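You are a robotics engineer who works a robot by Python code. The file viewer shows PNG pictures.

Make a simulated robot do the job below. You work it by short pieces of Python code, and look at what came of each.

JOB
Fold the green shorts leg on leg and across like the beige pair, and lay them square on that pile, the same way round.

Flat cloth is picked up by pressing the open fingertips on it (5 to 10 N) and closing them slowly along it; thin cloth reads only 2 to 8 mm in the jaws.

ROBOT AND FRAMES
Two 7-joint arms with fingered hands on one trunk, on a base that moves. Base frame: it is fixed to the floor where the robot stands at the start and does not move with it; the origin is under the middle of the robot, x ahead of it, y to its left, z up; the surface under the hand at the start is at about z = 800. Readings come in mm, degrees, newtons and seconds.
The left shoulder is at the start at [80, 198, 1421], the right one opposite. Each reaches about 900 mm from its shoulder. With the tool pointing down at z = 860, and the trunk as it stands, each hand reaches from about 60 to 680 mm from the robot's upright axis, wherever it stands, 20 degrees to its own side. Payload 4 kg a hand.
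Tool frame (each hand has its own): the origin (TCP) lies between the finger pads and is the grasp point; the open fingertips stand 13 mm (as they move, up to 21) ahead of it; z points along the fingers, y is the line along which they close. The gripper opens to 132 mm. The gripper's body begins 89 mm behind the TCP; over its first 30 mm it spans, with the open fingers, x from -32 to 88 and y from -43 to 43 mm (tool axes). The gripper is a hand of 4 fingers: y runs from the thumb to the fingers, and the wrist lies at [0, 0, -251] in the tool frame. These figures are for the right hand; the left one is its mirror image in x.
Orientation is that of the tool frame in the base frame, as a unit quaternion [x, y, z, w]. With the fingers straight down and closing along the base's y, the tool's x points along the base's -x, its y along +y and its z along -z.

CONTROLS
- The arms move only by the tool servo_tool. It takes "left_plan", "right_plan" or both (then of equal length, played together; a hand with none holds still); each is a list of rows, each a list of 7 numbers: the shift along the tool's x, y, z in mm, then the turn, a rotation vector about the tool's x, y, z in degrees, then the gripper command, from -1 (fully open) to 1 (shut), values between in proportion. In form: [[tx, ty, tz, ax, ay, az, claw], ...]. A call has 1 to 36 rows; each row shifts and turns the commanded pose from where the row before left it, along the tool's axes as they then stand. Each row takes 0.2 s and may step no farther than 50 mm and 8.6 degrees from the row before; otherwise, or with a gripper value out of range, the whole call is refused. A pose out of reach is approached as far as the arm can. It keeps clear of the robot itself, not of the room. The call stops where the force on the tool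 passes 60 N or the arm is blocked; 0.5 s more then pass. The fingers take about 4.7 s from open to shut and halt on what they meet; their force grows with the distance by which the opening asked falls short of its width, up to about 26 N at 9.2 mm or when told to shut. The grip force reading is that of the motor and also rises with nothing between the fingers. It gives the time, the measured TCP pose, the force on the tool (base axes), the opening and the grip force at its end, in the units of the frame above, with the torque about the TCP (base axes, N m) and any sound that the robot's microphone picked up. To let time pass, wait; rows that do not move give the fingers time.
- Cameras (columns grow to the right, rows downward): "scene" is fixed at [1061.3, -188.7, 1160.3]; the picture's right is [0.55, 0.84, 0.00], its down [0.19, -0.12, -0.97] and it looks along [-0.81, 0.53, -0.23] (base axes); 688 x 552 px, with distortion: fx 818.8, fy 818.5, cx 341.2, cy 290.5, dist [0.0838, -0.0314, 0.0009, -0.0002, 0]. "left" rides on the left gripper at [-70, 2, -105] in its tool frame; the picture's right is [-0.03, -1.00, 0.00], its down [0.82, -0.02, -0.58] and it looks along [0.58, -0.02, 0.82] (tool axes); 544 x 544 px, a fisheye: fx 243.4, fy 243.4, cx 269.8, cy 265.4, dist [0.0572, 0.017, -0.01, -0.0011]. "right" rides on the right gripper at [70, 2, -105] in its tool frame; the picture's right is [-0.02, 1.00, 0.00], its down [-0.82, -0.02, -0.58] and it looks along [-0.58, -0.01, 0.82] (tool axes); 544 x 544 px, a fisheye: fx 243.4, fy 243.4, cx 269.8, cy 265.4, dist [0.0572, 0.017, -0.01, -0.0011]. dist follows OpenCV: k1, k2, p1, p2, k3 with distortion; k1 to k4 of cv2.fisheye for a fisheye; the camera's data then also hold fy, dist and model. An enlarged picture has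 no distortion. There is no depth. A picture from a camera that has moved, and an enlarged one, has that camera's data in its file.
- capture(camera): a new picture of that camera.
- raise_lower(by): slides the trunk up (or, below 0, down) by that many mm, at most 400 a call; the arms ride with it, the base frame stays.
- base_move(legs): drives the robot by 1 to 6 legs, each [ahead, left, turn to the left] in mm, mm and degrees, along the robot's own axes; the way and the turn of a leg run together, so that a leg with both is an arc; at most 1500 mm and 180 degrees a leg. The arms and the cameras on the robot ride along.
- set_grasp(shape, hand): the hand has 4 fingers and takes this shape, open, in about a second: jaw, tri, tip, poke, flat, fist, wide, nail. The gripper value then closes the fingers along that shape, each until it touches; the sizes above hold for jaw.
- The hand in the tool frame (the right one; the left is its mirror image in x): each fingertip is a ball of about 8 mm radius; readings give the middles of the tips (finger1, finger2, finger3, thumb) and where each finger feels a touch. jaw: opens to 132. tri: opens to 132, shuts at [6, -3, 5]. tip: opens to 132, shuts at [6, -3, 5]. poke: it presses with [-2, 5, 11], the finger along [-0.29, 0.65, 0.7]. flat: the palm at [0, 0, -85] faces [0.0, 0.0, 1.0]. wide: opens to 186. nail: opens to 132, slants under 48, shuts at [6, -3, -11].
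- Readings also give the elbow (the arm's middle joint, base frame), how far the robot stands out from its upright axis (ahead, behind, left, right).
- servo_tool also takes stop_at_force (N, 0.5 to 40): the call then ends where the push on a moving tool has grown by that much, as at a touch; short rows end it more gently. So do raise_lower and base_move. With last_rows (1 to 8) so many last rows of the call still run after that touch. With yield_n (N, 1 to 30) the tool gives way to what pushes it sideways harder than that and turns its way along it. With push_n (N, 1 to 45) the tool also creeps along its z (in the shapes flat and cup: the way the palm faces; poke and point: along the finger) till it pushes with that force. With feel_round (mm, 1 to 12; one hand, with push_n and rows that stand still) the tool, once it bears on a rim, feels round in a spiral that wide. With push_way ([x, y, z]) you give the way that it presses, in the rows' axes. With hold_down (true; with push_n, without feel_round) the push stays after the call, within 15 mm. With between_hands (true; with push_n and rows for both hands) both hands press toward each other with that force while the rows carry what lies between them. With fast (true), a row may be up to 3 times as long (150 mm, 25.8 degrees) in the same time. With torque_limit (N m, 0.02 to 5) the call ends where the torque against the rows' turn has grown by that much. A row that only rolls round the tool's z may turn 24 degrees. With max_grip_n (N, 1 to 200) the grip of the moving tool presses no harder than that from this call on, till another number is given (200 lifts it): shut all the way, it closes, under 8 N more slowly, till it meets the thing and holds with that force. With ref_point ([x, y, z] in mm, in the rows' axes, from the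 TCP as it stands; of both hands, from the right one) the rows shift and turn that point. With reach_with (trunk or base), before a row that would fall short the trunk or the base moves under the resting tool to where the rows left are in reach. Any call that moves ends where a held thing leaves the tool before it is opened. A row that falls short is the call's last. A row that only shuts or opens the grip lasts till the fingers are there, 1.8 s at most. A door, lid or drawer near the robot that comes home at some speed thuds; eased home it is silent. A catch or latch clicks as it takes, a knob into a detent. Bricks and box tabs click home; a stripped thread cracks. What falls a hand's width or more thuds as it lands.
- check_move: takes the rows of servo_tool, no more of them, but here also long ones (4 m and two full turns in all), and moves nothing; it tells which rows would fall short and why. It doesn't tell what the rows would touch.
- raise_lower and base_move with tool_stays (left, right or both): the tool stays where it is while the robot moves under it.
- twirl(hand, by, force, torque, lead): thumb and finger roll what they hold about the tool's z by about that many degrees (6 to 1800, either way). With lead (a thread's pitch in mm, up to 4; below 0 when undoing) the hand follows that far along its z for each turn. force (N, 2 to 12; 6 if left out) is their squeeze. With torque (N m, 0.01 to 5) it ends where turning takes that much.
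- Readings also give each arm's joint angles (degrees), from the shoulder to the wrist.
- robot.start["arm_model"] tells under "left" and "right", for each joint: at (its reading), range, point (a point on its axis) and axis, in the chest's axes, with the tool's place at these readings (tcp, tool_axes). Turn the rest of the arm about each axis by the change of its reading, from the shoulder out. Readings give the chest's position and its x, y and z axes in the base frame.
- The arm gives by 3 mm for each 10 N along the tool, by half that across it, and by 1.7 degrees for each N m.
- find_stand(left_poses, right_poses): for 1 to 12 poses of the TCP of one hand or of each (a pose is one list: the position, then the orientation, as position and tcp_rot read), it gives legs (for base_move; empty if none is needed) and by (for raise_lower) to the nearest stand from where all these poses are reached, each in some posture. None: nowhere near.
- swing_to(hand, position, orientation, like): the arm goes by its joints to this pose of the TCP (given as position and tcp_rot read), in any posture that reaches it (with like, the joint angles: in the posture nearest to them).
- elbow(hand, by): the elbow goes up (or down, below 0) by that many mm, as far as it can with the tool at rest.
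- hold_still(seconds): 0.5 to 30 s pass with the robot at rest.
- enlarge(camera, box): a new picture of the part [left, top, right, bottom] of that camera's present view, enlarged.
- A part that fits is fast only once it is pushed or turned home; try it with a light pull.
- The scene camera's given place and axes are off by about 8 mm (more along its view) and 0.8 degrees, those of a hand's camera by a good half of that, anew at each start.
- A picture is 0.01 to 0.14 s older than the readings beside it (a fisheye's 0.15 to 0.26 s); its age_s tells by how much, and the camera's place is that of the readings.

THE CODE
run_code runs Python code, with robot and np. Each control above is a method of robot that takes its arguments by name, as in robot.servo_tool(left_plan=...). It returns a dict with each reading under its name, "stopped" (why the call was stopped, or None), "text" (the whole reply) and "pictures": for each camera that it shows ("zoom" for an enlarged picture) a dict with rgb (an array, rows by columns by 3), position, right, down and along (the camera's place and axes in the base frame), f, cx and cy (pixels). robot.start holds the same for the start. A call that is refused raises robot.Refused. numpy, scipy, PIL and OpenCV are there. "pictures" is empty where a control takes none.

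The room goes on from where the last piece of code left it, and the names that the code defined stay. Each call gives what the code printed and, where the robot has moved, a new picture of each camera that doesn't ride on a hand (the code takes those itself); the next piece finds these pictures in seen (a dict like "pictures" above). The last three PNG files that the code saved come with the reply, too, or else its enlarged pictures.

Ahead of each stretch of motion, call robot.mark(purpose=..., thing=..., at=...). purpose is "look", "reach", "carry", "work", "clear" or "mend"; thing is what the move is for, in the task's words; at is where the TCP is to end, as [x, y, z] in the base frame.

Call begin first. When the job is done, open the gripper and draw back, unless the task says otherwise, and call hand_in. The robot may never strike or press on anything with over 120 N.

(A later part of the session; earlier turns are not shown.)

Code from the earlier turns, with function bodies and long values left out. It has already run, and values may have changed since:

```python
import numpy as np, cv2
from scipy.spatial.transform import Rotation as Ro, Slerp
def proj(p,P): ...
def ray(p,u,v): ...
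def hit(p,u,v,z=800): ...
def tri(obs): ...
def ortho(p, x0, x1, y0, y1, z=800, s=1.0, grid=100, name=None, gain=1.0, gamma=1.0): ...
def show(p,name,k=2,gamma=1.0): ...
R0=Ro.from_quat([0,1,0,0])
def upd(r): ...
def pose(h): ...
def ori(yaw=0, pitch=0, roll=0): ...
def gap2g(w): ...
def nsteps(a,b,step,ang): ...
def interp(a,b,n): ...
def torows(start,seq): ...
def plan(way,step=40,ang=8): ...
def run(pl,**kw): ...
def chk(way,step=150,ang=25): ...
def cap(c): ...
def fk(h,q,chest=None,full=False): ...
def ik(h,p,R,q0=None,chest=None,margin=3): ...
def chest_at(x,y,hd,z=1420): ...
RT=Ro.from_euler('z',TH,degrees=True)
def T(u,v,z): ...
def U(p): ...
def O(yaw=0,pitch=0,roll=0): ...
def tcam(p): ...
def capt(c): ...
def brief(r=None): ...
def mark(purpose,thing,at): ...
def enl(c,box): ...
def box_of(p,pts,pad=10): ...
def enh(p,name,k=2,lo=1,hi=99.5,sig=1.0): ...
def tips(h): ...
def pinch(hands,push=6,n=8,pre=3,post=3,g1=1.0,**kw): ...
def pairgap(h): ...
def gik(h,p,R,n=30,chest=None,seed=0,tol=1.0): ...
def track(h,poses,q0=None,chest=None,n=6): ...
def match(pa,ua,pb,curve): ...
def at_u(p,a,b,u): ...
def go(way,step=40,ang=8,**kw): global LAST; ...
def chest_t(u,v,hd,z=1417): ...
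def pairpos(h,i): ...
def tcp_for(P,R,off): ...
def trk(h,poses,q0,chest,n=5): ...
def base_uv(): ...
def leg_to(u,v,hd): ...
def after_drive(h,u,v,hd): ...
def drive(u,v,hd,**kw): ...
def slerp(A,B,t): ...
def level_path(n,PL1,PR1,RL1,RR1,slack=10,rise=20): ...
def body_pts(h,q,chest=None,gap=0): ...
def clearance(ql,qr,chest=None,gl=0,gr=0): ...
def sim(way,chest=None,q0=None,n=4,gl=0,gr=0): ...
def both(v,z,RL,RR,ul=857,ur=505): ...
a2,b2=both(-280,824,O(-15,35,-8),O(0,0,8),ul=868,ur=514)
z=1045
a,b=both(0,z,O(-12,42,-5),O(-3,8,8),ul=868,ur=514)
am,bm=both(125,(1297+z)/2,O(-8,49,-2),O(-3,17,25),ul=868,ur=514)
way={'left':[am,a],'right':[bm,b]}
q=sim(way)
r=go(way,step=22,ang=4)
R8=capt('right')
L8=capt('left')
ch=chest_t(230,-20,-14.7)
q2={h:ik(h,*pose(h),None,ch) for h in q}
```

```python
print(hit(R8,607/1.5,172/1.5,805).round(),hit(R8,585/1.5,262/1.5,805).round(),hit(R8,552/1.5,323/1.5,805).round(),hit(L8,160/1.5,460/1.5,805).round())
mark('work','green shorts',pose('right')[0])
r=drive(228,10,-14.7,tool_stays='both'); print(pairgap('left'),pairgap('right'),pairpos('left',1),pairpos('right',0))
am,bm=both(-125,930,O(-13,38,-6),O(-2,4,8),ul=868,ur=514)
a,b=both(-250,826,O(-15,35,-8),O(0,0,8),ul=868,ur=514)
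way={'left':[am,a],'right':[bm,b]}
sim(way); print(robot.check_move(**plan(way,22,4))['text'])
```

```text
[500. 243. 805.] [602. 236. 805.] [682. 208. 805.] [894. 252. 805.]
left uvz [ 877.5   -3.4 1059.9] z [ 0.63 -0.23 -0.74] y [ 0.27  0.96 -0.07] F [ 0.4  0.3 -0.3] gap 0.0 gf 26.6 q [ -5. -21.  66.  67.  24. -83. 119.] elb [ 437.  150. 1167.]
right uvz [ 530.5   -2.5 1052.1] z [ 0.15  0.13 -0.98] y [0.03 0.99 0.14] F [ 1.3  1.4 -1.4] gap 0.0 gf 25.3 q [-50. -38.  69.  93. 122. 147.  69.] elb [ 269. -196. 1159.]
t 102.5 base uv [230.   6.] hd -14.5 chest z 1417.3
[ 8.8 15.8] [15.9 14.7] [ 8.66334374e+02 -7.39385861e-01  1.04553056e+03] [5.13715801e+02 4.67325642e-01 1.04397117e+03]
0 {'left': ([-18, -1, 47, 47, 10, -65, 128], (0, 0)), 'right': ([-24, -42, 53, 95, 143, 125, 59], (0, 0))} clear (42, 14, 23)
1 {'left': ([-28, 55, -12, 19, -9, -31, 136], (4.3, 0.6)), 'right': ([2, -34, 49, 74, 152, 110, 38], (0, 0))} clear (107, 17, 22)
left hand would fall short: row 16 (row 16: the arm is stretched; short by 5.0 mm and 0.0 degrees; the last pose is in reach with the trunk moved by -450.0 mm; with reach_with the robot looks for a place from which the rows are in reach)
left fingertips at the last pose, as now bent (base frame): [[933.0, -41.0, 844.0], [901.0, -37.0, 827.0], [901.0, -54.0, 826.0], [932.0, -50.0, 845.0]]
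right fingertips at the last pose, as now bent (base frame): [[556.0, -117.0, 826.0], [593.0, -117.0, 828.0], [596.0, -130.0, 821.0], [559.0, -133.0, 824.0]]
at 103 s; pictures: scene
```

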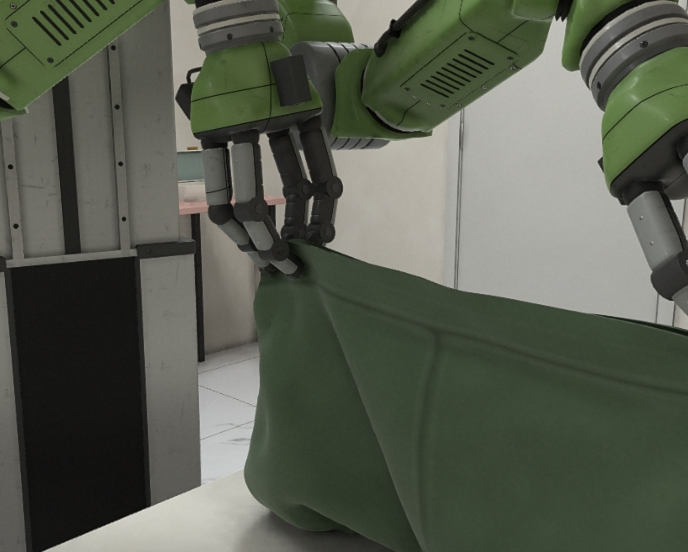

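```python
am,bm=both(-120,930,O(-13,40,-6),O(-2,4,10),ul=868,ur=513)
a,b=both(-240,824,O(-16,39,-8),O(0,0,16),ul=868,ur=513)
way={'left':[am,a],'right':[bm,b]}
t=robot.check_move(**plan(way,20,4))['text']; print(t)
if 'every row' in t:
    mark('work','green shorts',b[0])
    r=go(way,step=20,ang=4); print(pairgap('left'),pairgap('right'),pairpos('left',1),pairpos('right',0))
    R8=capt('right'); show(R8,'b.png',2,0.7)
    L8=capt('left'); show(L8,'c.png',2,0.7)
```

```text
every row is in reach
left fingertips at the last pose, as now bent (base frame): [[929.0, -32.0, 844.0], [899.0, -28.0, 824.0], [899.0, -44.0, 824.0], [928.0, -40.0, 845.0]]
right fingertips at the last pose, as now bent (base frame): [[553.0, -108.0, 825.0], [590.0, -108.0, 826.0], [592.0, -120.0, 817.0], [556.0, -123.0, 821.0]]
left uvz [ 878.3 -244.4  837.9] z [ 0.56 -0.3  -0.77] y [ 0.36  0.93 -0.11] F [-0.6  0.6  0. ] gap 0.0 gf 26.2 q [-28.  40.   6.  19. -12. -31. 136.] elb [ 544.    8. 1197.]
right uvz [ 530.3 -242.   828.4] z [ 0.    0.28 -0.96] y [0.   0.96 0.28] F [ 1.   1.4 -1. ] gap 0.0 gf 25.9 q [  7. -28.  38.  80. 156. 117.  30.] elb [ 244. -198. 1110.]
t 107.2 base uv [230.   6.] hd -14.5 chest z 1417.4
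[ 8.8 13.4] [16.  15.1] [ 866.23109102 -242.13823018  824.02401261] [ 512.43909017 -238.78487175  822.10520844]
at 107 s; pictures: scene, b.png, c.png
```

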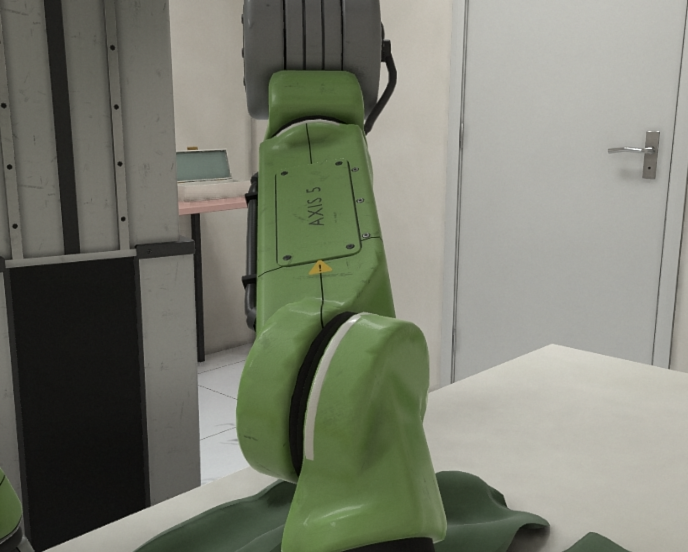

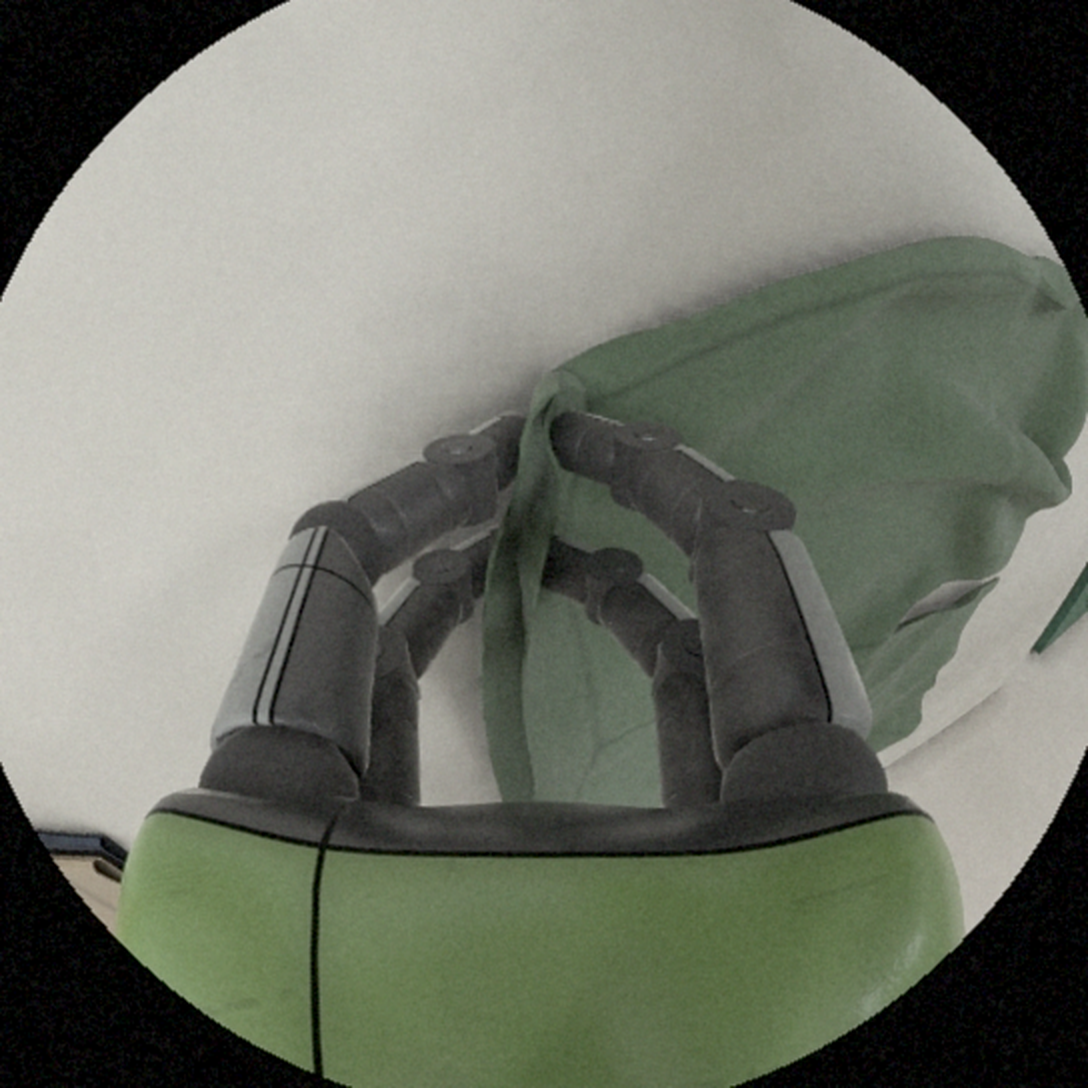

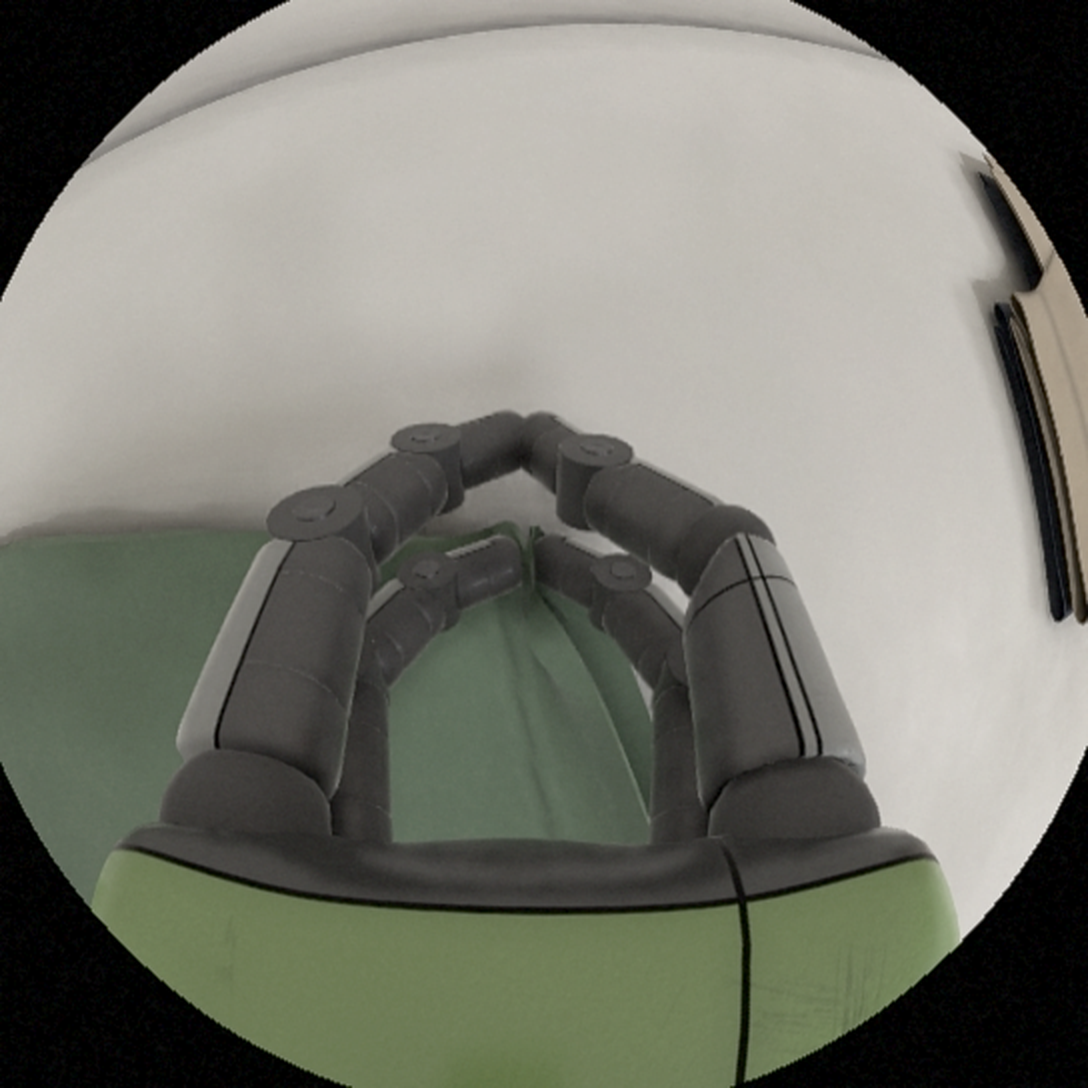

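```python
p,R=pose('left')
mark('clear','green shorts',p+T(8,0,60))
r=run({'left_plan':[[0,0,0,0,0,0,gap2g(34)]]}); 
tg=T(760,60,1120)
way={'left':[(p+T(4,-3,55),R,gap2g(40)),(tg,O(0,20,0),-1)]}
sim(way,gl=100)
mark('reach','green shorts',tg)
r=go(way,step=[18,32],ang=6)
L9=capt('left'); show(L9,'b.png',2,0.7)
ortho(L9,350,1100,-400,400,z=805,s=1.4,grid=50,name='c.png',gain=1.3)
```

```text
0 {'left': ([-28, 29, 16, 35, 0, -49, 133], (0, 0))} clear (145, 18, 20)
1 {'left': ([-6, -31, 86, 72, 45, -137, 158], (0, 0))} clear (189, 18, 19)
left uvz [ 757.7   60.1 1119.2] z [ 0.34  0.   -0.94] y [-0.  1. -0.] F [ 2.2 -0.4  0.3] gap 131.4 gf 0.2 q [  -6.  -33.   86.   72.   43. -135.  158.] elb [ 418.  155. 1208.]
right uvz [ 530.8 -241.5  828.7] z [ 0.    0.28 -0.96] y [0.   0.96 0.28] F [-0.5  1.8  0.6] gap 0.0 gf 25.5 q [  7. -28.  39.  78. 156. 116.  30.] elb [ 246. -200. 1114.]
t 112.9 base uv [230.   6.] hd -14.5 chest z 1419.4
at 113 s; pictures: scene, b.png, c.png
```

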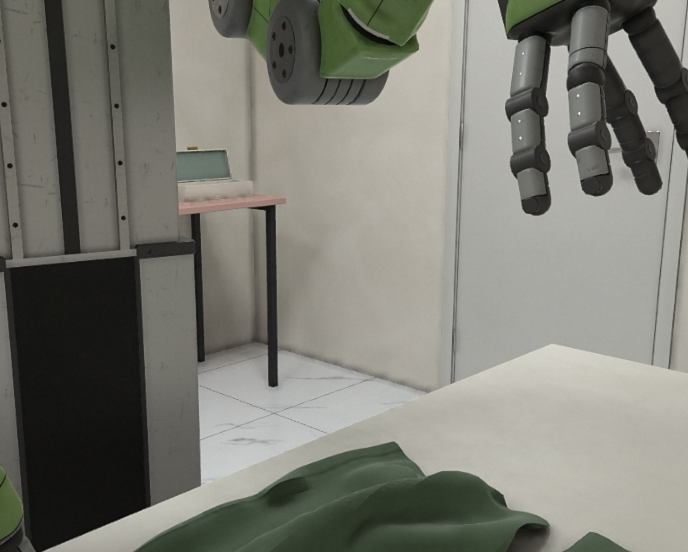

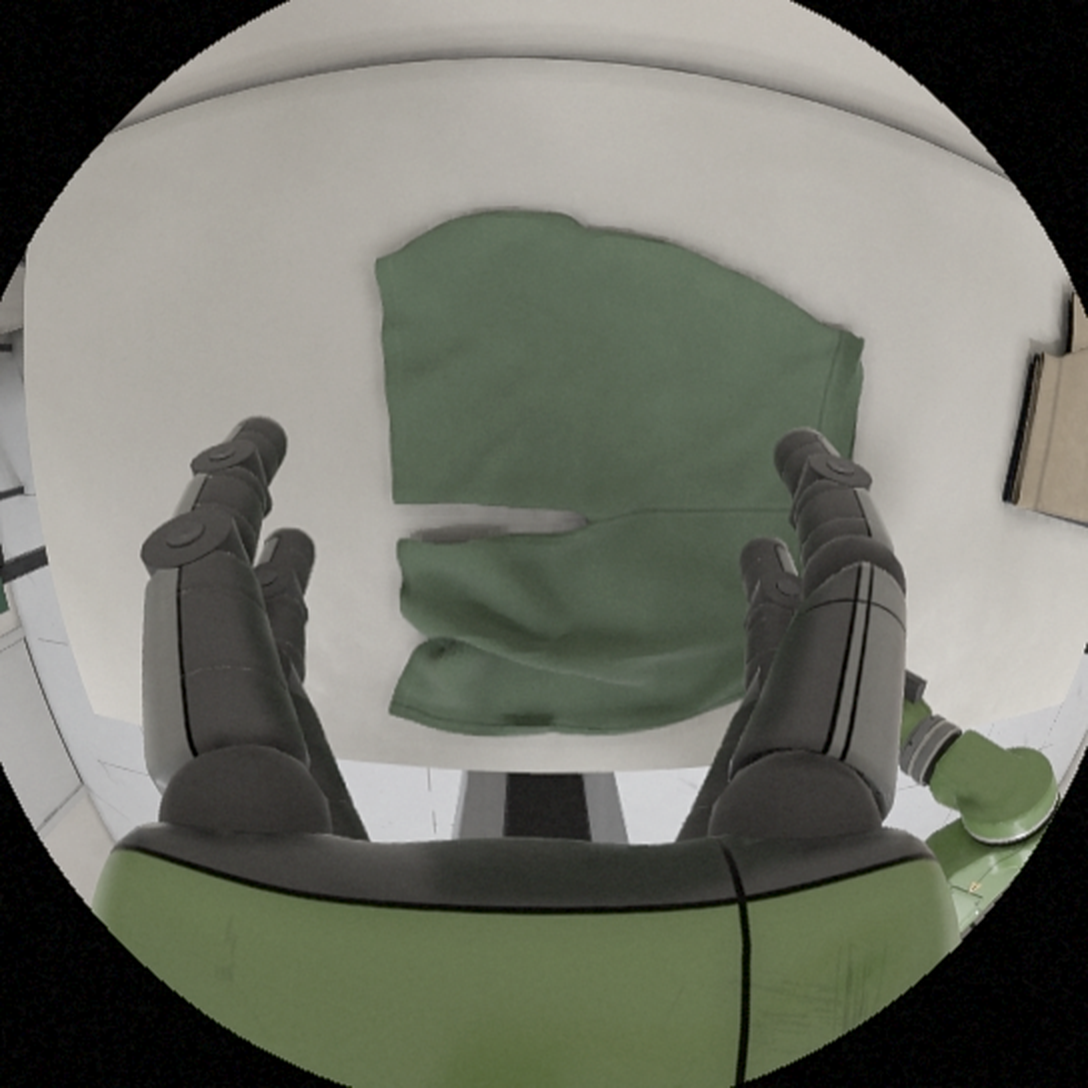

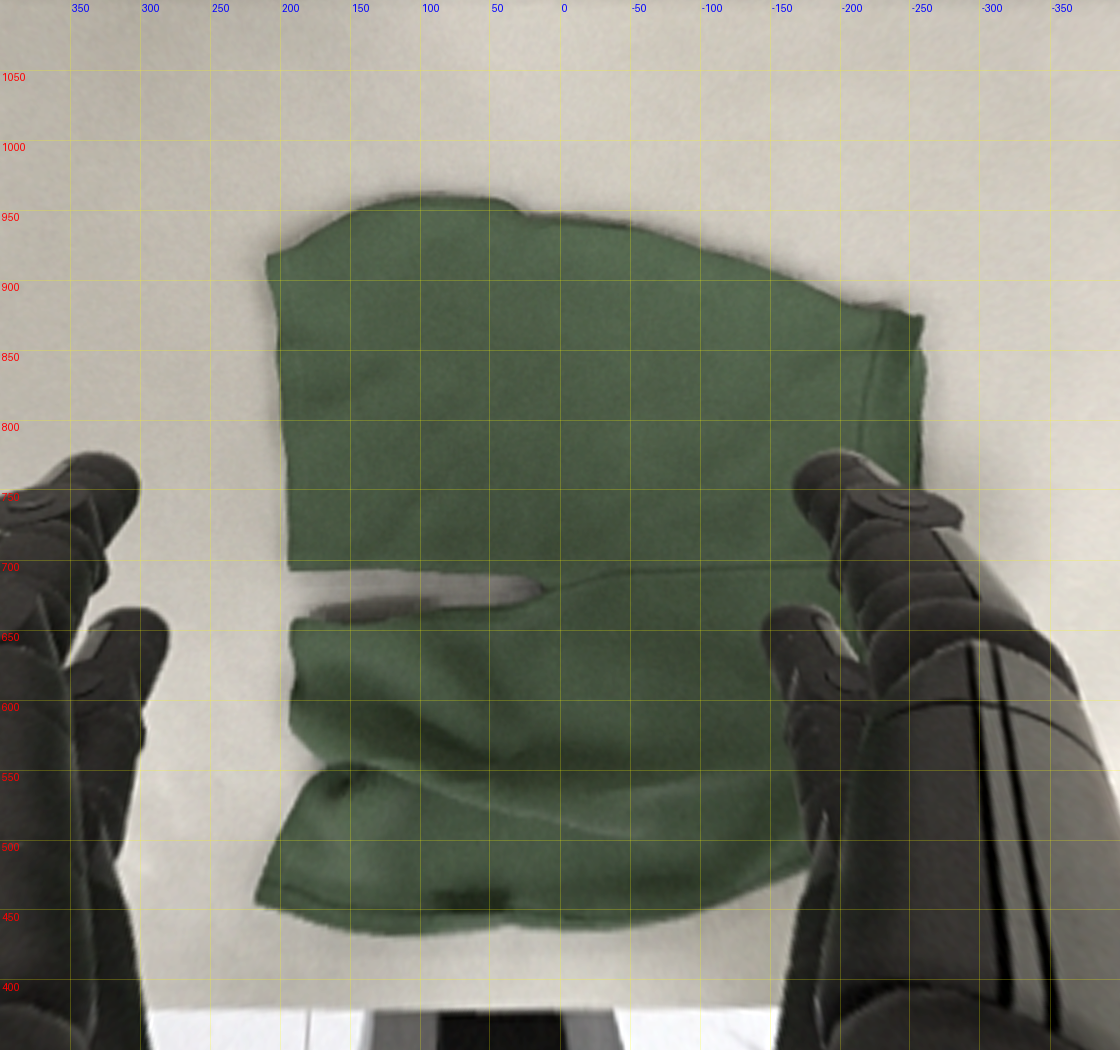

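```python
Z1_=enl('left',[175,90,305,220]); enh(Z1_,'a.png',2)
Z2_=enl('left',[175,245,305,375]); enh(Z2_,'b.png',2)
Z3_=enl('scene',[250,420,450,552]); enh(Z3_,'c.png',1.8)
```

```text
at 113 s; pictures: a.png, b.png, c.png
```

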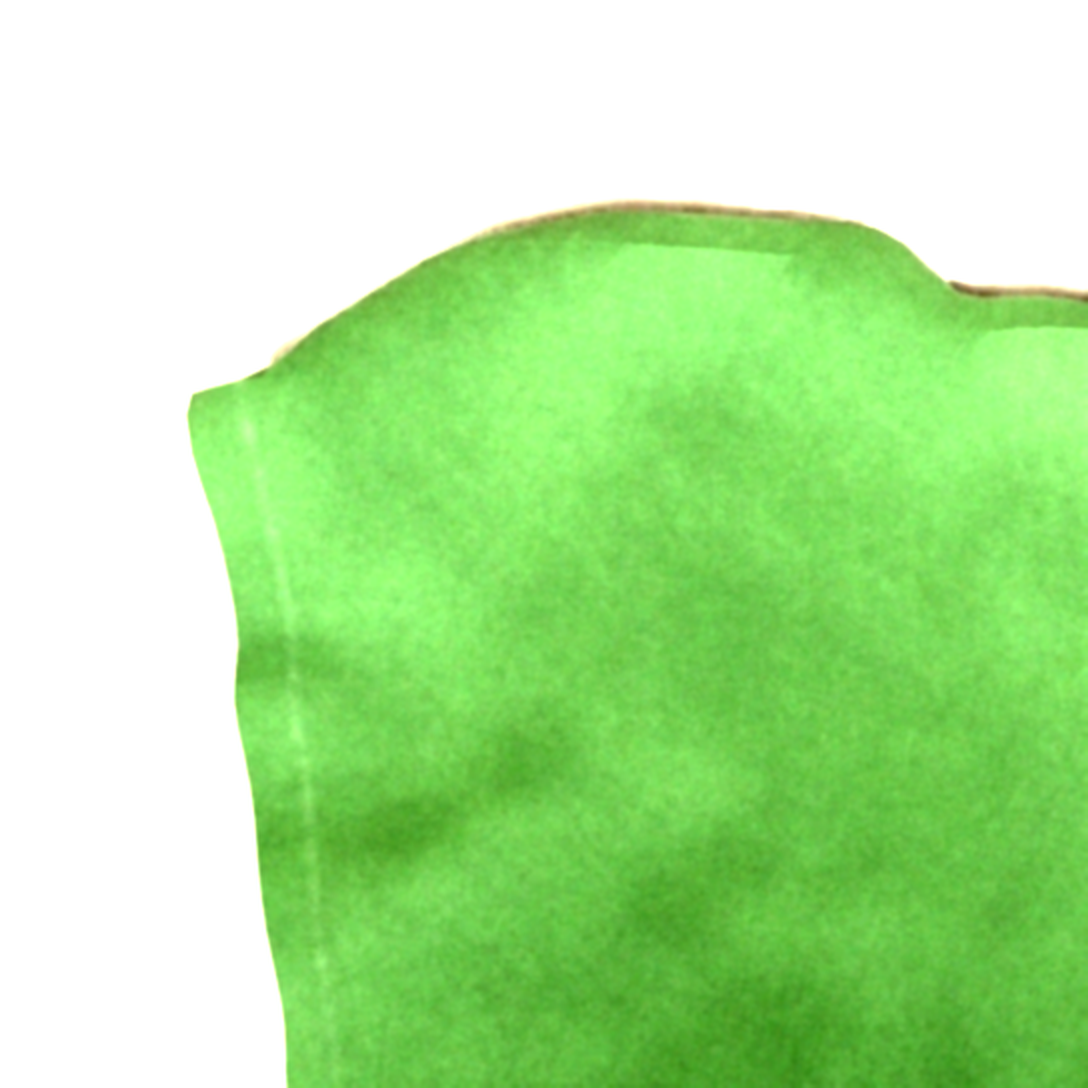

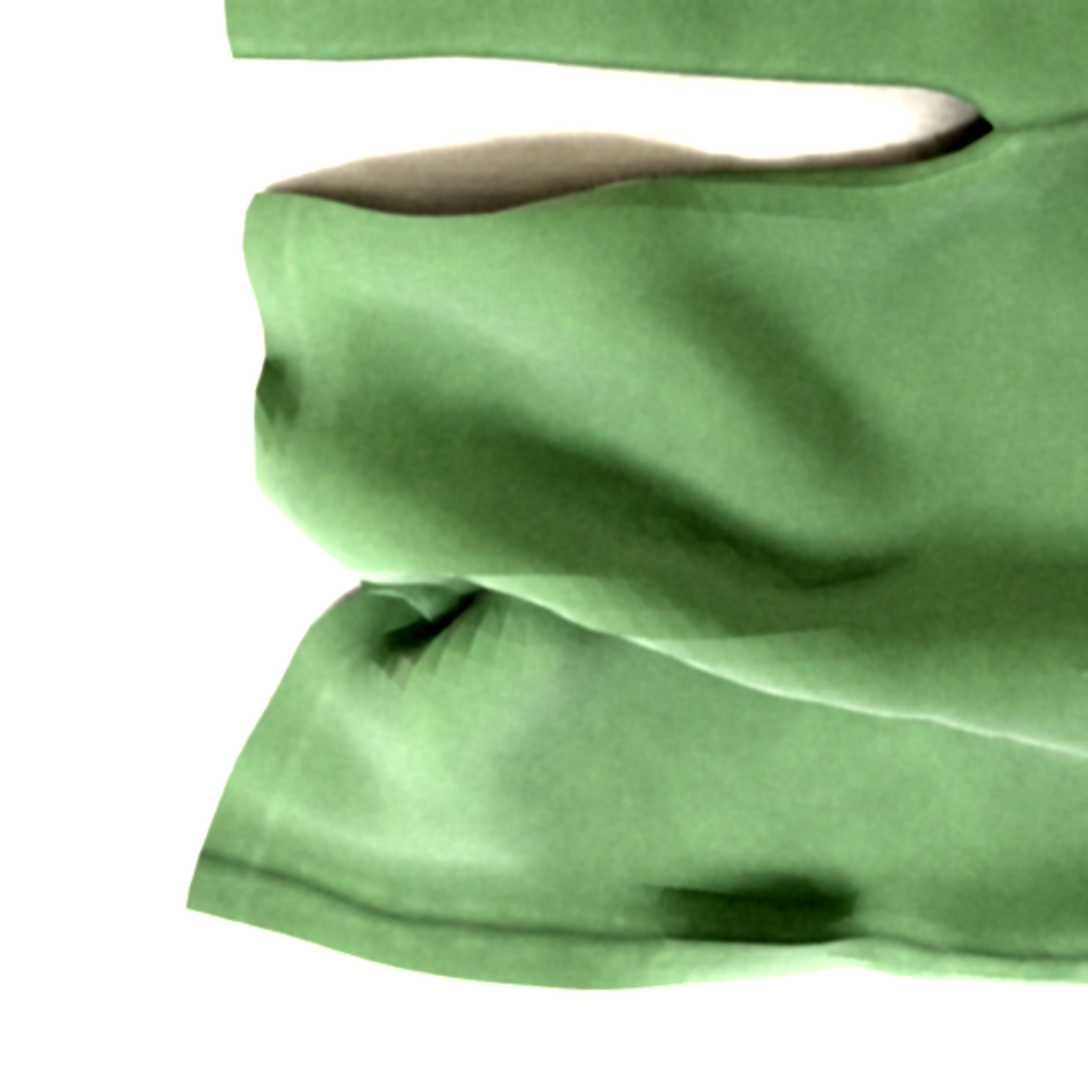

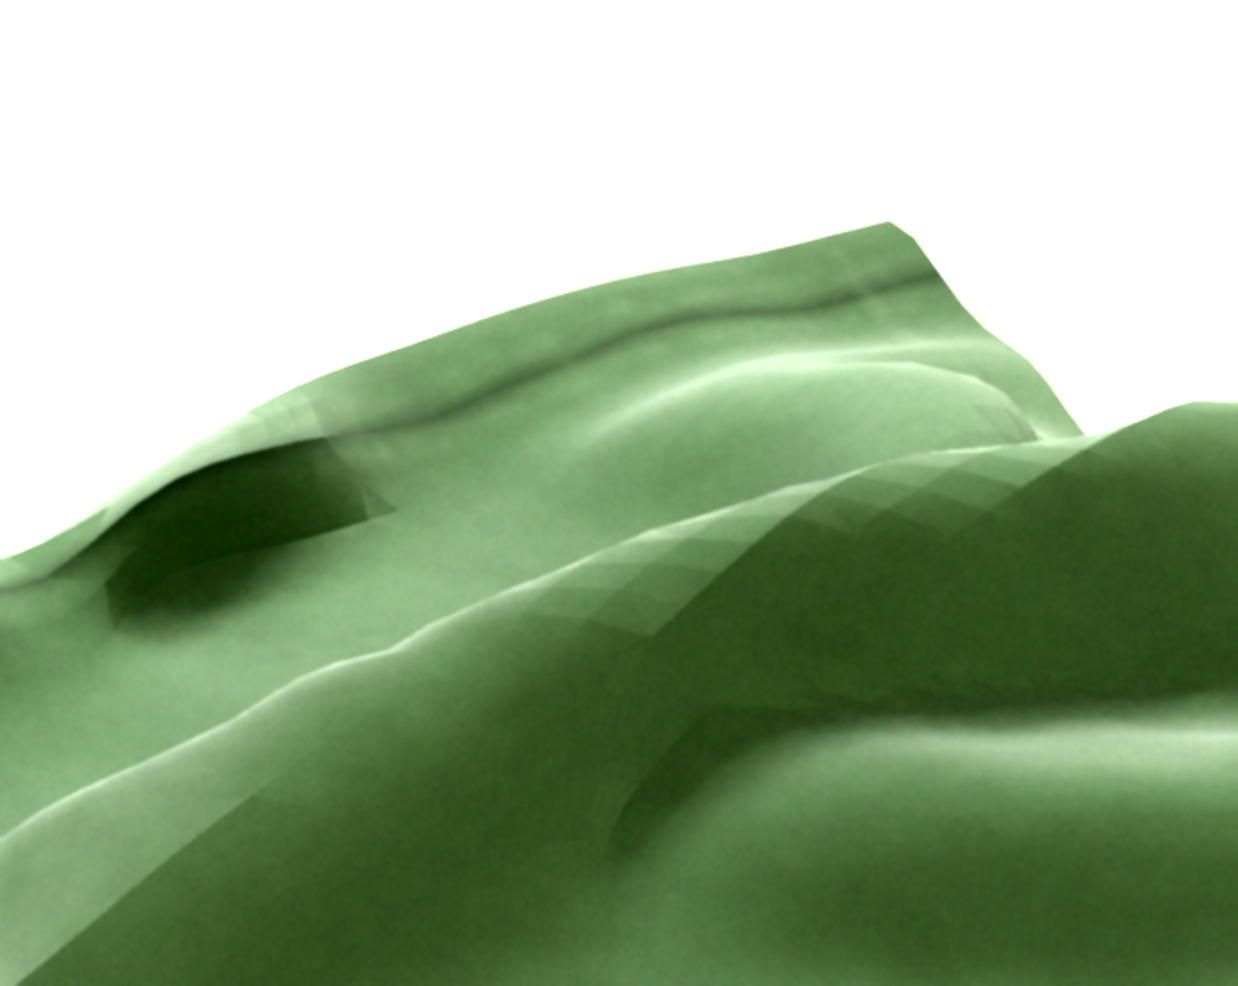

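```python
def PP(p,R): return [float(x) for x in (*p,*R.as_quat())]
Lp=[(T(452,190,815),O(-90,0,0)),(T(560,185,990),O(-90,0,0)),(T(700,180,1060),O(-90,0,0)),(T(860,180,990),O(-90,0,0)),(T(965,180,825),O(-90,0,8))]
Rp=[(T(505,-225,815),O(90,0,0)),(T(580,-225,930),O(90,0,0)),(T(700,-225,980),O(90,0,0)),(T(810,-225,930),O(90,0,0)),(T(875,-225,828),O(90,0,0))]
print(O(-90,0,8).apply([0,0,1]))
r=robot.find_stand(left_poses=[PP(*x) for x in Lp],right_poses=[PP(*x) for x in Rp]); print(r['text'])
for ub,vb,z in [(290,-20,1420),(290,30,1380),(260,30,1340),(290,60,1380)]:
    ch=chest_t(ub,vb,0,z); print(ub,vb,z)
    for x in trk('left',Lp,[0,-30,50,80,30,-120,40],ch): print('  L',x)
    for x in trk('right',Rp,[0,-30,50,80,150,120,-30],ch): print('  R',x)
```

```text
[ 0.13544032  0.03201674 -0.99026807]
legs: None
by: None
290 -20 1420
  L (array([  9., -52.,  14., 117.,  28., -94.,  19.]), (0, 0))
  L (array([   2.,  -46.,   42.,  121.,   72., -161.,   69.]), (0, 0))
  L (array([   1.,  -39.,   87.,   69.,   71., -160.,   70.]), (0, 0))
  L (array([   0.,    5.,   64.,   30.,   43., -123.,   42.]), (0, 0))
  L (array([  0.,  58., -12.,  19.,  17., -64.,  17.]), (6.9, 1.8))
  R (array([  3., -48.,  24., 107., 149., 100., -33.]), (0, 0))
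  R (array([  2., -40.,  34., 114., 127., 138., -55.]), (0, 0))
  R (array([  1., -20.,  44.,  93., 109., 161., -72.]), (0, 0))
  R (array([  1.,   1.,  37.,  66., 132., 131., -48.]), (0, 0))
  R (array([  1.,  25.,  18.,  36., 151.,  95., -29.]), (0, 0))
290 30 1380
  L (array([ -24.,  -53.,   14.,  124.,   32., -104.,   56.]), (0, 0))
  L (array([ -12.,  -60.,   66.,  111.,   72., -161.,   84.]), (0, 0))
  L (array([  -8.,  -42.,   92.,   71.,   72., -161.,   80.]), (9.5, 3.6))
  L (array([  -5.,    6.,   71.,   27.,   46., -129.,   52.]), (1.0, 0.3))
  L (array([ -5.,  50.,   8.,  13.,  20., -73.,  25.]), (0, 0))
  R (array([ 23., -48.,  24., 114., 144., 111., -58.]), (0, 0))
  R (array([ 15., -39.,  38., 117., 113., 156., -82.]), (0, 0))
  R (array([ 10., -30.,  67.,  79., 109., 161., -81.]), (0, 0))
  R (array([  7.,  -5.,  58.,  51., 132., 131., -55.]), (0, 0))
  R (array([  6.,  19.,  34.,  31., 149., 101., -38.]), (0, 0))
260 30 1340
  L (array([ -18.,  -50.,   18.,  128.,   40., -118.,   58.]), (0, 0))
  L (array([ -11.,  -63.,   81.,  101.,   72., -161.,   82.]), (8.1, 2.1))
  L (array([  -7.,  -34.,   92.,   67.,   72., -161.,   79.]), (21.4, 7.8))
  L (array([  -5.,   17.,   62.,   28.,   52., -137.,   57.]), (12.6, 3.4))
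  L (array([ -5.,  66., -12.,  19.,  20., -75.,  26.]), (1.7, 0.5))
  R (array([ 19., -44.,  28., 117., 136., 124., -62.]), (0, 0))
  R (array([ 13., -46.,  63., 101., 108., 161., -85.]), (0, 0))
  R (array([  9., -28.,  82.,  63., 108., 161., -80.]), (0, 0))
  R (array([  7.,  -0.,  70.,  34., 133., 130., -54.]), (0, 0))
  R (array([  6.,  26.,  37.,  22., 148., 102., -38.]), (0, 0))
290 60 1380
  L (array([ -39.,  -52.,   18.,  121.,   33., -106.,   72.]), (0, 0))
  L (array([ -21.,  -59.,   68.,  109.,   72., -161.,   92.]), (0, 0))
  L (array([ -13.,  -40.,   92.,   69.,   72., -161.,   85.]), (9.3, 3.4))
  L (array([  -9.,    7.,   75.,   18.,   43., -124.,   52.]), (0.1, 0))
  L (array([ -8.,  54.,   1.,  14.,  19., -72.,  28.]), (0, 0))
  R (array([ 32., -45.,  25., 112., 143., 112., -69.]), (0, 0))
  R (array([ 22., -38.,  40., 114., 113., 156., -89.]), (0, 0))
  R (array([ 15., -28.,  67.,  78., 108., 161., -86.]), (0, 0))
  R (array([ 11.,  -3.,  54.,  54., 131., 133., -60.]), (0, 0))
  R (array([ 10.,  21.,  29.,  34., 148., 102., -41.]), (0, 0))
at 113 s; pictures: scene
```

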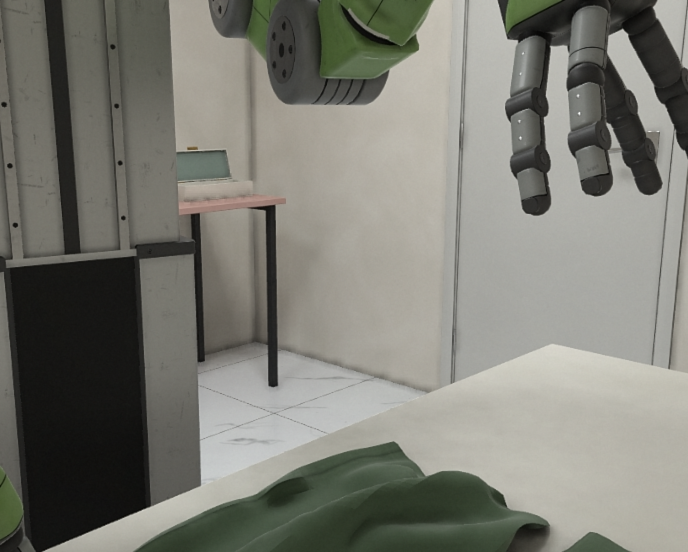

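```python
Lp=[(T(460,185,815),O(-100,0,0)),(T(460,185,880),O(-100,0,0)),(T(560,185,980),O(-95,0,10)),(T(640,180,1060),O(-90,0,20))]
Rp=[(T(505,-225,815),O(90,0,0)),(T(505,-225,880),O(90,0,0)),(T(580,-225,920),O(90,0,-5)),(T(650,-225,970),O(90,0,-10))]
r=robot.find_stand(left_poses=[PP(*x) for x in Lp],right_poses=[PP(*x) for x in Rp]); print(r['text'])
print(O(90,0,-10).apply([0,0,1]))
for ub,vb,hd,z in [(190,-5,-5,1420),(190,20,0,1420),(170,0,0,1420)]:
    ch=chest_t(ub,vb,hd,z); print(ub,vb,z)
    for x in trk('left',Lp,[0,-30,50,80,30,-120,40],ch): print('  L',x,np.round(ch[1].T@(fk('left',x[0],ch,True)[2][3]-ch[0])))
    for x in trk('right',Rp,[0,-30,50,80,150,120,-30],ch): print('  R',x,np.round(ch[1].T@(fk('right',x[0],ch,True)[2][3]-ch[0])))
```

```text
legs: [[0.0, 75.0, 0.0]]
by: 0.0
[ 0.16899074  0.03994772 -0.98480775]
190 -5 1420
  L (array([   5.,  -46.,   32.,   98.,   32., -102.,   21.]), (0, 0)) [ -47.  186. -288.]
  L (array([   5.,  -51.,   38.,  107.,   39., -116.,   28.]), (0, 0)) [ -54.  185. -277.]
  L (array([   6.,  -40.,   44.,  111.,   51., -134.,   44.]), (0, 0)) [  19.  190. -293.]
  L (array([   4.,  -29.,   49.,  110.,   55., -142.,   56.]), (0, 0)) [  89.  197. -292.]
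  R (array([ -1., -37.,  42.,  81., 147., 104., -36.]), (0, 0)) [  28. -199. -298.]
  R (array([ -1., -41.,  49.,  89., 140., 119., -44.]), (0, 0)) [  28. -199. -288.]
  R (array([ -2., -30.,  49.,  86., 137., 124., -46.]), (0, 0)) [  83. -198. -292.]
  R (array([ -2., -19.,  49.,  82., 134., 128., -48.]), (0, 0)) [ 139. -196. -286.]
190 20 1420
  L (array([  -9.,  -43.,   33.,   95.,   32., -103.,   32.]), (0, 0)) [ -28.  214. -294.]
  L (array([  -9.,  -48.,   41.,  103.,   40., -118.,   39.]), (0, 0)) [ -30.  214. -283.]
  L (array([  -6.,  -37.,   46.,  107.,   50., -135.,   51.]), (0, 0)) [  40.  201. -294.]
  L (array([  -7.,  -25.,   49.,  105.,   52., -141.,   61.]), (0, 0)) [ 109.  193. -291.]
  R (array([ 11., -38.,  40.,  85., 147., 105., -44.]), (0, 0)) [  18. -187. -299.]
  R (array([ 11., -42.,  45.,  94., 139., 120., -52.]), (0, 0)) [  12. -185. -291.]
  R (array([  9., -32.,  47.,  91., 137., 125., -53.]), (0, 0)) [  68. -197. -295.]
  R (array([  8., -22.,  48.,  86., 134., 130., -54.]), (0, 0)) [ 121. -204. -291.]
170 0 1420
  L (array([  -3.,  -41.,   36.,   91.,   33., -104.,   26.]), (0, 0)) [ -10.  201. -297.]
  L (array([  -3.,  -45.,   41.,  101.,   40., -119.,   34.]), (0, 0)) [ -16.  202. -289.]
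  L (array([  -2.,  -33.,   46.,  104.,   51., -135.,   48.]), (0, 0)) [  60.  197. -296.]
  L (array([  -3.,  -22.,   49.,  102.,   53., -140.,   57.]), (0, 0)) [ 124.  194. -289.]
  R (array([  6., -36.,  42.,  81., 147., 105., -39.]), (0, 0)) [  34. -194. -299.]
  R (array([  6., -40.,  47.,  90., 139., 120., -47.]), (0, 0)) [  27. -193. -291.]
  R (array([  5., -29.,  47.,  87., 137., 125., -49.]), (0, 0)) [  83. -199. -295.]
  R (array([  4., -18.,  48.,  83., 134., 129., -50.]), (0, 0)) [ 142. -203. -287.]
at 113 s; pictures: scene
```

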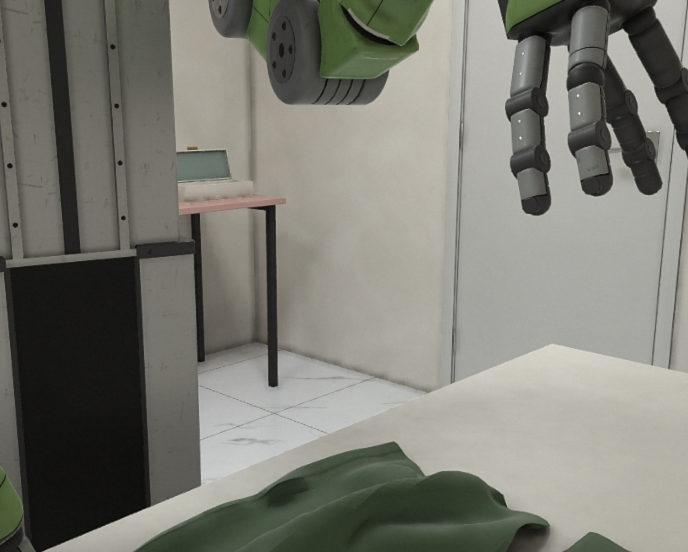

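```python
def OF(yaw,fwd=0,side=0):
    # yaw about the fingers, then lean: fwd>0 fingers toward +u, side>0 fingers toward +v
    return RT*Ro.from_euler('y',-fwd,degrees=True)*Ro.from_euler('x',side,degrees=True)*Ro.from_euler('z',yaw,degrees=True)*R0
for fl,fr in [(12,10),(8,5)]:
    Lp=[(T(460,185,815),OF(-100)),(T(460,185,870),OF(-100)),(T(570,185,970),OF(-95,8)),(T(690,180,1075),OF(-90,15)),(T(955,180,828),OF(-90,fl))]
    Rp=[(T(505,-225,815),OF(90)),(T(505,-225,870),OF(90)),(T(590,-225,900),OF(90,3)),(T(690,-225,975),OF(90,6)),(T(865,-225,828),OF(90,fr))]
    r=robot.find_stand(left_poses=[PP(*x) for x in Lp],right_poses=[PP(*x) for x in Rp]); print(r['text'])
for ub,vb,hd,z in [(250,80,-14.5,1420),(255,70,-8,1420),(265,90,-8,1410)]:
    ch=chest_t(ub,vb,hd,z); print(ub,vb,z)
    for x in trk('left',Lp,[0,-30,50,80,30,-120,40],ch): print('  L',x,np.round(ch[1].T@(fk('left',x[0],ch,True)[2][3]-ch[0])))
    for x in trk('right',Rp,[0,-30,50,80,150,120,-30],ch): print('  R',x,np.round(ch[1].T@(fk('right',x[0],ch,True)[2][3]-ch[0])))
```

```text
legs: [[150.0, 150.0, 0.0], [0.0, 0.0, 15.0]]
by: 0.0
legs: [[150.0, 150.0, 0.0], [0.0, 0.0, 15.0]]
by: 0.0
250 80 1420
  L (array([-23., -50.,  18., 113.,  29., -97.,  57.]), (0, 0)) [ -94.  270. -269.]
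  L (array([ -23.,  -57.,   26.,  119.,   34., -107.,   62.]), (0, 0)) [-102.  274. -254.]
  L (array([  -8.,  -48.,   37.,  124.,   46., -133.,   65.]), (0, 0)) [ -42.  214. -284.]
  L (array([  -1.,  -34.,   58.,  107.,   66., -160.,   84.]), (0, 0)) [  86.  197. -278.]
  L (array([  7.,  58., -12.,  19.,  17., -66.,  26.]), (0.6, 0.2)) [ 365.  232. -179.]
  R (array([  8., -37.,  40.,  83., 147., 105., -55.]), (0, 0)) [  23. -190. -300.]
  R (array([  8., -40.,  44.,  92., 140., 118., -62.]), (0, 0)) [  19. -190. -294.]
  R (array([  3., -27.,  44.,  85., 138., 124., -60.]), (0, 0)) [  86. -199. -300.]
  R (array([ -1.,  -9.,  45.,  77., 130., 136., -64.]), (0, 0)) [ 180. -197. -280.]
  R (array([ -5.,  57., -12.,  22., 161.,  69., -28.]), (11.6, 3.0)) [ 363. -174. -184.]
255 70 1420
  L (array([-27., -49.,  21., 110.,  30., -98.,  55.]), (0, 0)) [ -76.  276. -275.]
  L (array([ -27.,  -56.,   29.,  116.,   35., -109.,   60.]), (0, 0)) [ -85.  280. -260.]
  L (array([ -14.,  -46.,   39.,  120.,   47., -134.,   65.]), (0, 0)) [ -24.  222. -288.]
  L (array([  -8.,  -30.,   57.,  105.,   67., -160.,   84.]), (0, 0)) [ 103.  193. -278.]
  L (array([  0.,  58., -12.,  19.,  16., -64.,  26.]), (7.5, 2.0)) [ 367.  197. -179.]
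  R (array([ 16., -39.,  35.,  91., 147., 105., -57.]), (0, 0)) [   0. -176. -301.]
  R (array([ 16., -43.,  39.,  99., 140., 118., -63.]), (0, 0)) [  -8. -173. -293.]
  R (array([ 10., -30.,  40.,  94., 137., 125., -62.]), (0, 0)) [  60. -195. -304.]
  R (array([  6., -11.,  40.,  87., 126., 142., -69.]), (0, 0)) [ 159. -207. -294.]
  R (array([  1.,  49.,  -4.,  25., 159.,  77., -31.]), (0, 0)) [ 349. -203. -203.]
265 90 1410
  L (array([ -37.,  -49.,   21.,  112.,   31., -101.,   66.]), (0, 0)) [ -60.  301. -275.]
  L (array([ -37.,  -54.,   26.,  119.,   37., -113.,   72.]), (0, 0)) [ -67.  307. -264.]
  L (array([ -20.,  -44.,   37.,  123.,   50., -140.,   76.]), (0, 0)) [ -17.  231. -292.]
  L (array([ -12.,  -34.,   64.,  102.,   65., -161.,   88.]), (0, 0)) [  99.  192. -266.]
  L (array([ -2.,  59., -12.,  19.,  17., -67.,  29.]), (1.6, 0.5)) [ 370.  187. -174.]
  R (array([ 22., -43.,  41.,  89., 147., 105., -63.]), (0, 0)) [   0. -167. -292.]
  R (array([ 22., -47.,  46.,  96., 140., 118., -69.]), (0, 0)) [  -4. -165. -283.]
  R (array([ 14., -34.,  47.,  91., 137., 125., -66.]), (0, 0)) [  58. -193. -295.]
  R (array([  9., -16.,  48.,  83., 127., 142., -72.]), (0, 0)) [ 151. -210. -285.]
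  R (array([  4.,  39.,  10.,  26., 157.,  82., -36.]), (0, 0)) [ 334. -216. -213.]
at 113 s; pictures: scene
```

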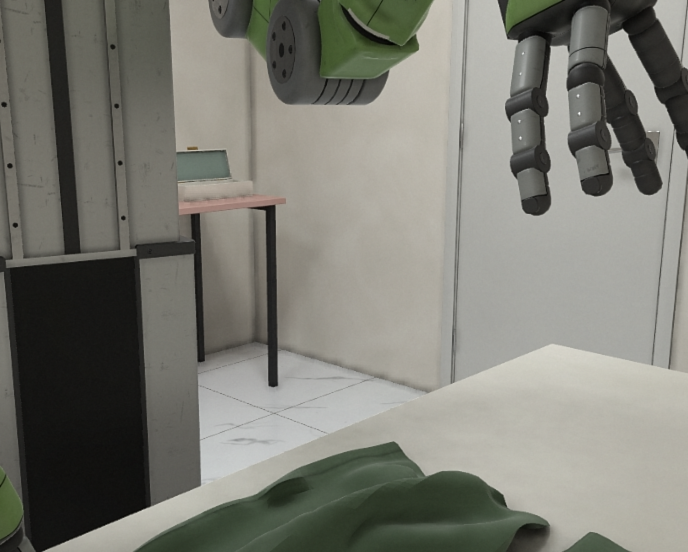

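```python
p,R=pose('right')
mark('clear','green shorts',p+T(0,-15,85))
r=run({'right_plan':[[0,0,0,0,0,0,gap2g(40)]]})
r=go({'right':[(p+T(0,-10,45),R,gap2g(44)),(p+T(0,-20,95),OF(15,0,5),gap2g(50))]},step=18,ang=6)
mark('reach','green shorts',after_drive('left',265,85,-9))
r=drive(265,85,-9)
way={'left':[(T(600,185,1000),OF(-50,8),gap2g(90)),(T(462,185,885),OF(-100),gap2g(50))],'right':[(T(540,-195,915),OF(50),gap2g(50)),(T(505,-225,885),OF(90),gap2g(50))]}
sim(way,gl=60,gr=60); print(robot.check_move(**plan(way,30,8))['text'])
```

```text
left uvz [ 758.1   59.9 1119.1] z [ 0.34  0.   -0.94] y [-0.  1. -0.] F [ 2.  -0.4  0.1] gap 131.4 gf 0.1 q [  -6.  -33.   86.   72.   43. -135.  158.] elb [ 418.  155. 1208.]
right uvz [ 531.6 -261.8  924.4] z [-0.01  0.09 -1.  ] y [-0.27  0.96  0.09] F [-0.5  0.4  0.2] gap 50.7 gf 0.1 q [  2. -38.  56.  86. 136. 133.  11.] elb [ 239. -199. 1139.]
t 116.8 base uv [230.   6.] hd -14.5 chest z 1419.4
left uvz [ 786.8  193.2 1118. ] z [ 0.34  0.03 -0.94] y [-0.1   1.   -0.01] F [ 0.5 -0.8 -0.7] gap 131.2 gf 0.1 q [  -6.  -33.   86.   72.   43. -135.  158.] elb [ 438.  252. 1208.]
right uvz [ 592.1 -149.   924.3] z [-0.02  0.08 -1.  ] y [-0.35  0.93  0.08] F [0.1 1.7 0.6] gap 50.7 gf 0.1 q [  2. -38.  56.  86. 136. 133.  11.] elb [ 294. -118. 1139.]
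t 118.5 base uv [263.  87.] hd -8.8 chest z 1419.4
0 {'left': ([-16, -48, 52, 114, 52, -142, 118], (0, 0)), 'right': ([10, -46, 53, 95, 135, 127, -24], (0, 0))} clear (262, 24, 24)
1 {'left': ([-36, -53, 23, 123, 38, -115, 73], (0, 0)), 'right': ([20, -50, 51, 94, 141, 117, -68], (0, 0))} clear (213, 27, 14)
every row is in reach
left fingertips at the last pose, as now bent (base frame): [[482.0, 270.0, 880.0], [480.0, 306.0, 880.0], [332.0, 297.0, 880.0], [334.0, 261.0, 880.0]]
right fingertips at the last pose, as now bent (base frame): [[515.0, -131.0, 879.0], [507.0, -96.0, 879.0], [571.0, -81.0, 879.0], [579.0, -116.0, 879.0]]
at 119 s; pictures: scene
```

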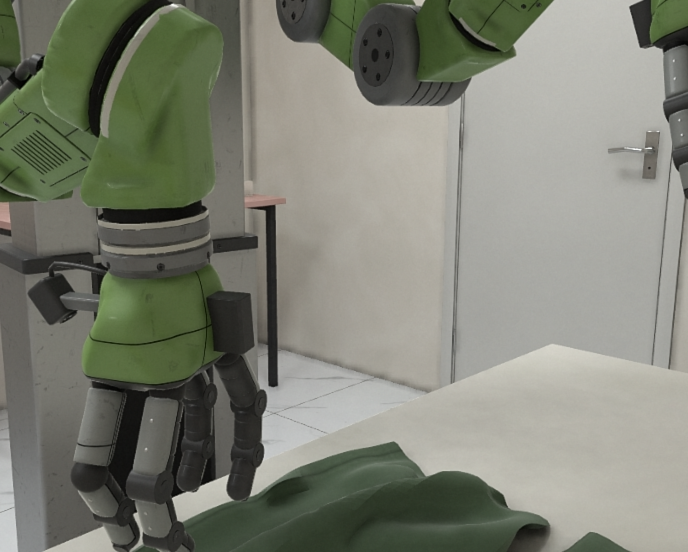

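```python
L10=capt('left'); ortho(L10,350,1100,-400,400,z=805,s=1.4,grid=50,name='a.png',gain=1.3)
ZL10=enl('left',[200,100,480,380])
mark('reach','green shorts',way['left'][-1][0])
r=go(way,step=30,ang=8)
L11=capt('left'); R11=capt('right')
ZL=enl('left',[170,110,370,310]); ZR=enl('right',[170,110,370,310])
ortho(ZL,380,560,110,290,z=808,s=5,grid=20,name='b.png',gain=1.5)
ortho(ZR,420,600,-310,-130,z=808,s=5,grid=20,name='c.png',gain=1.5)
```

```text
STOPPED: stopped in row 8 (right hand): the arm was blocked (upper arm on the robot's body); the commanded pose is now the measured one
left uvz [ 634.   182.4 1022.7] z [ 0.19 -0.   -0.98] y [0.63 0.77 0.12] F [ 1.1 -0.8 -0.6] gap 87.7 gf 0.2 q [ -13.  -57.   72.  101.   45. -133.  120.] elb [ 316.  292. 1172.]
right uvz [ 549.6 -189.8  916.5] z [-0.01  0.02 -1.  ] y [-0.7   0.71  0.02] F [0.7 1.4 0.6] gap 50.7 gf 0.1 q [  8. -48.  59.  90. 136. 126. -16.] elb [ 257. -105. 1148.]
t 121.0 base uv [262.  87.] hd -8.8 chest z 1417.3
!! left off by [172.   -2.6 137.7] | dest press of base, trunk or arm so far: 35 N
stops so far: 1
stopped in row 8 (right hand): the arm was blocked (upper arm on the robot's body); the commanded pose is now the measured one
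!! right off by [44.6 35.2 31.5] | dest press of base, trunk or arm so far: 35 N
stops so far: 1
stopped in row 8 (right hand): the arm was blocked (upper arm on the robot's body); the commanded pose is now the measured one
at 121 s; hardest press of base, trunk or arm so far: 35 N; pictures: scene, a.png, b.png, c.png
```

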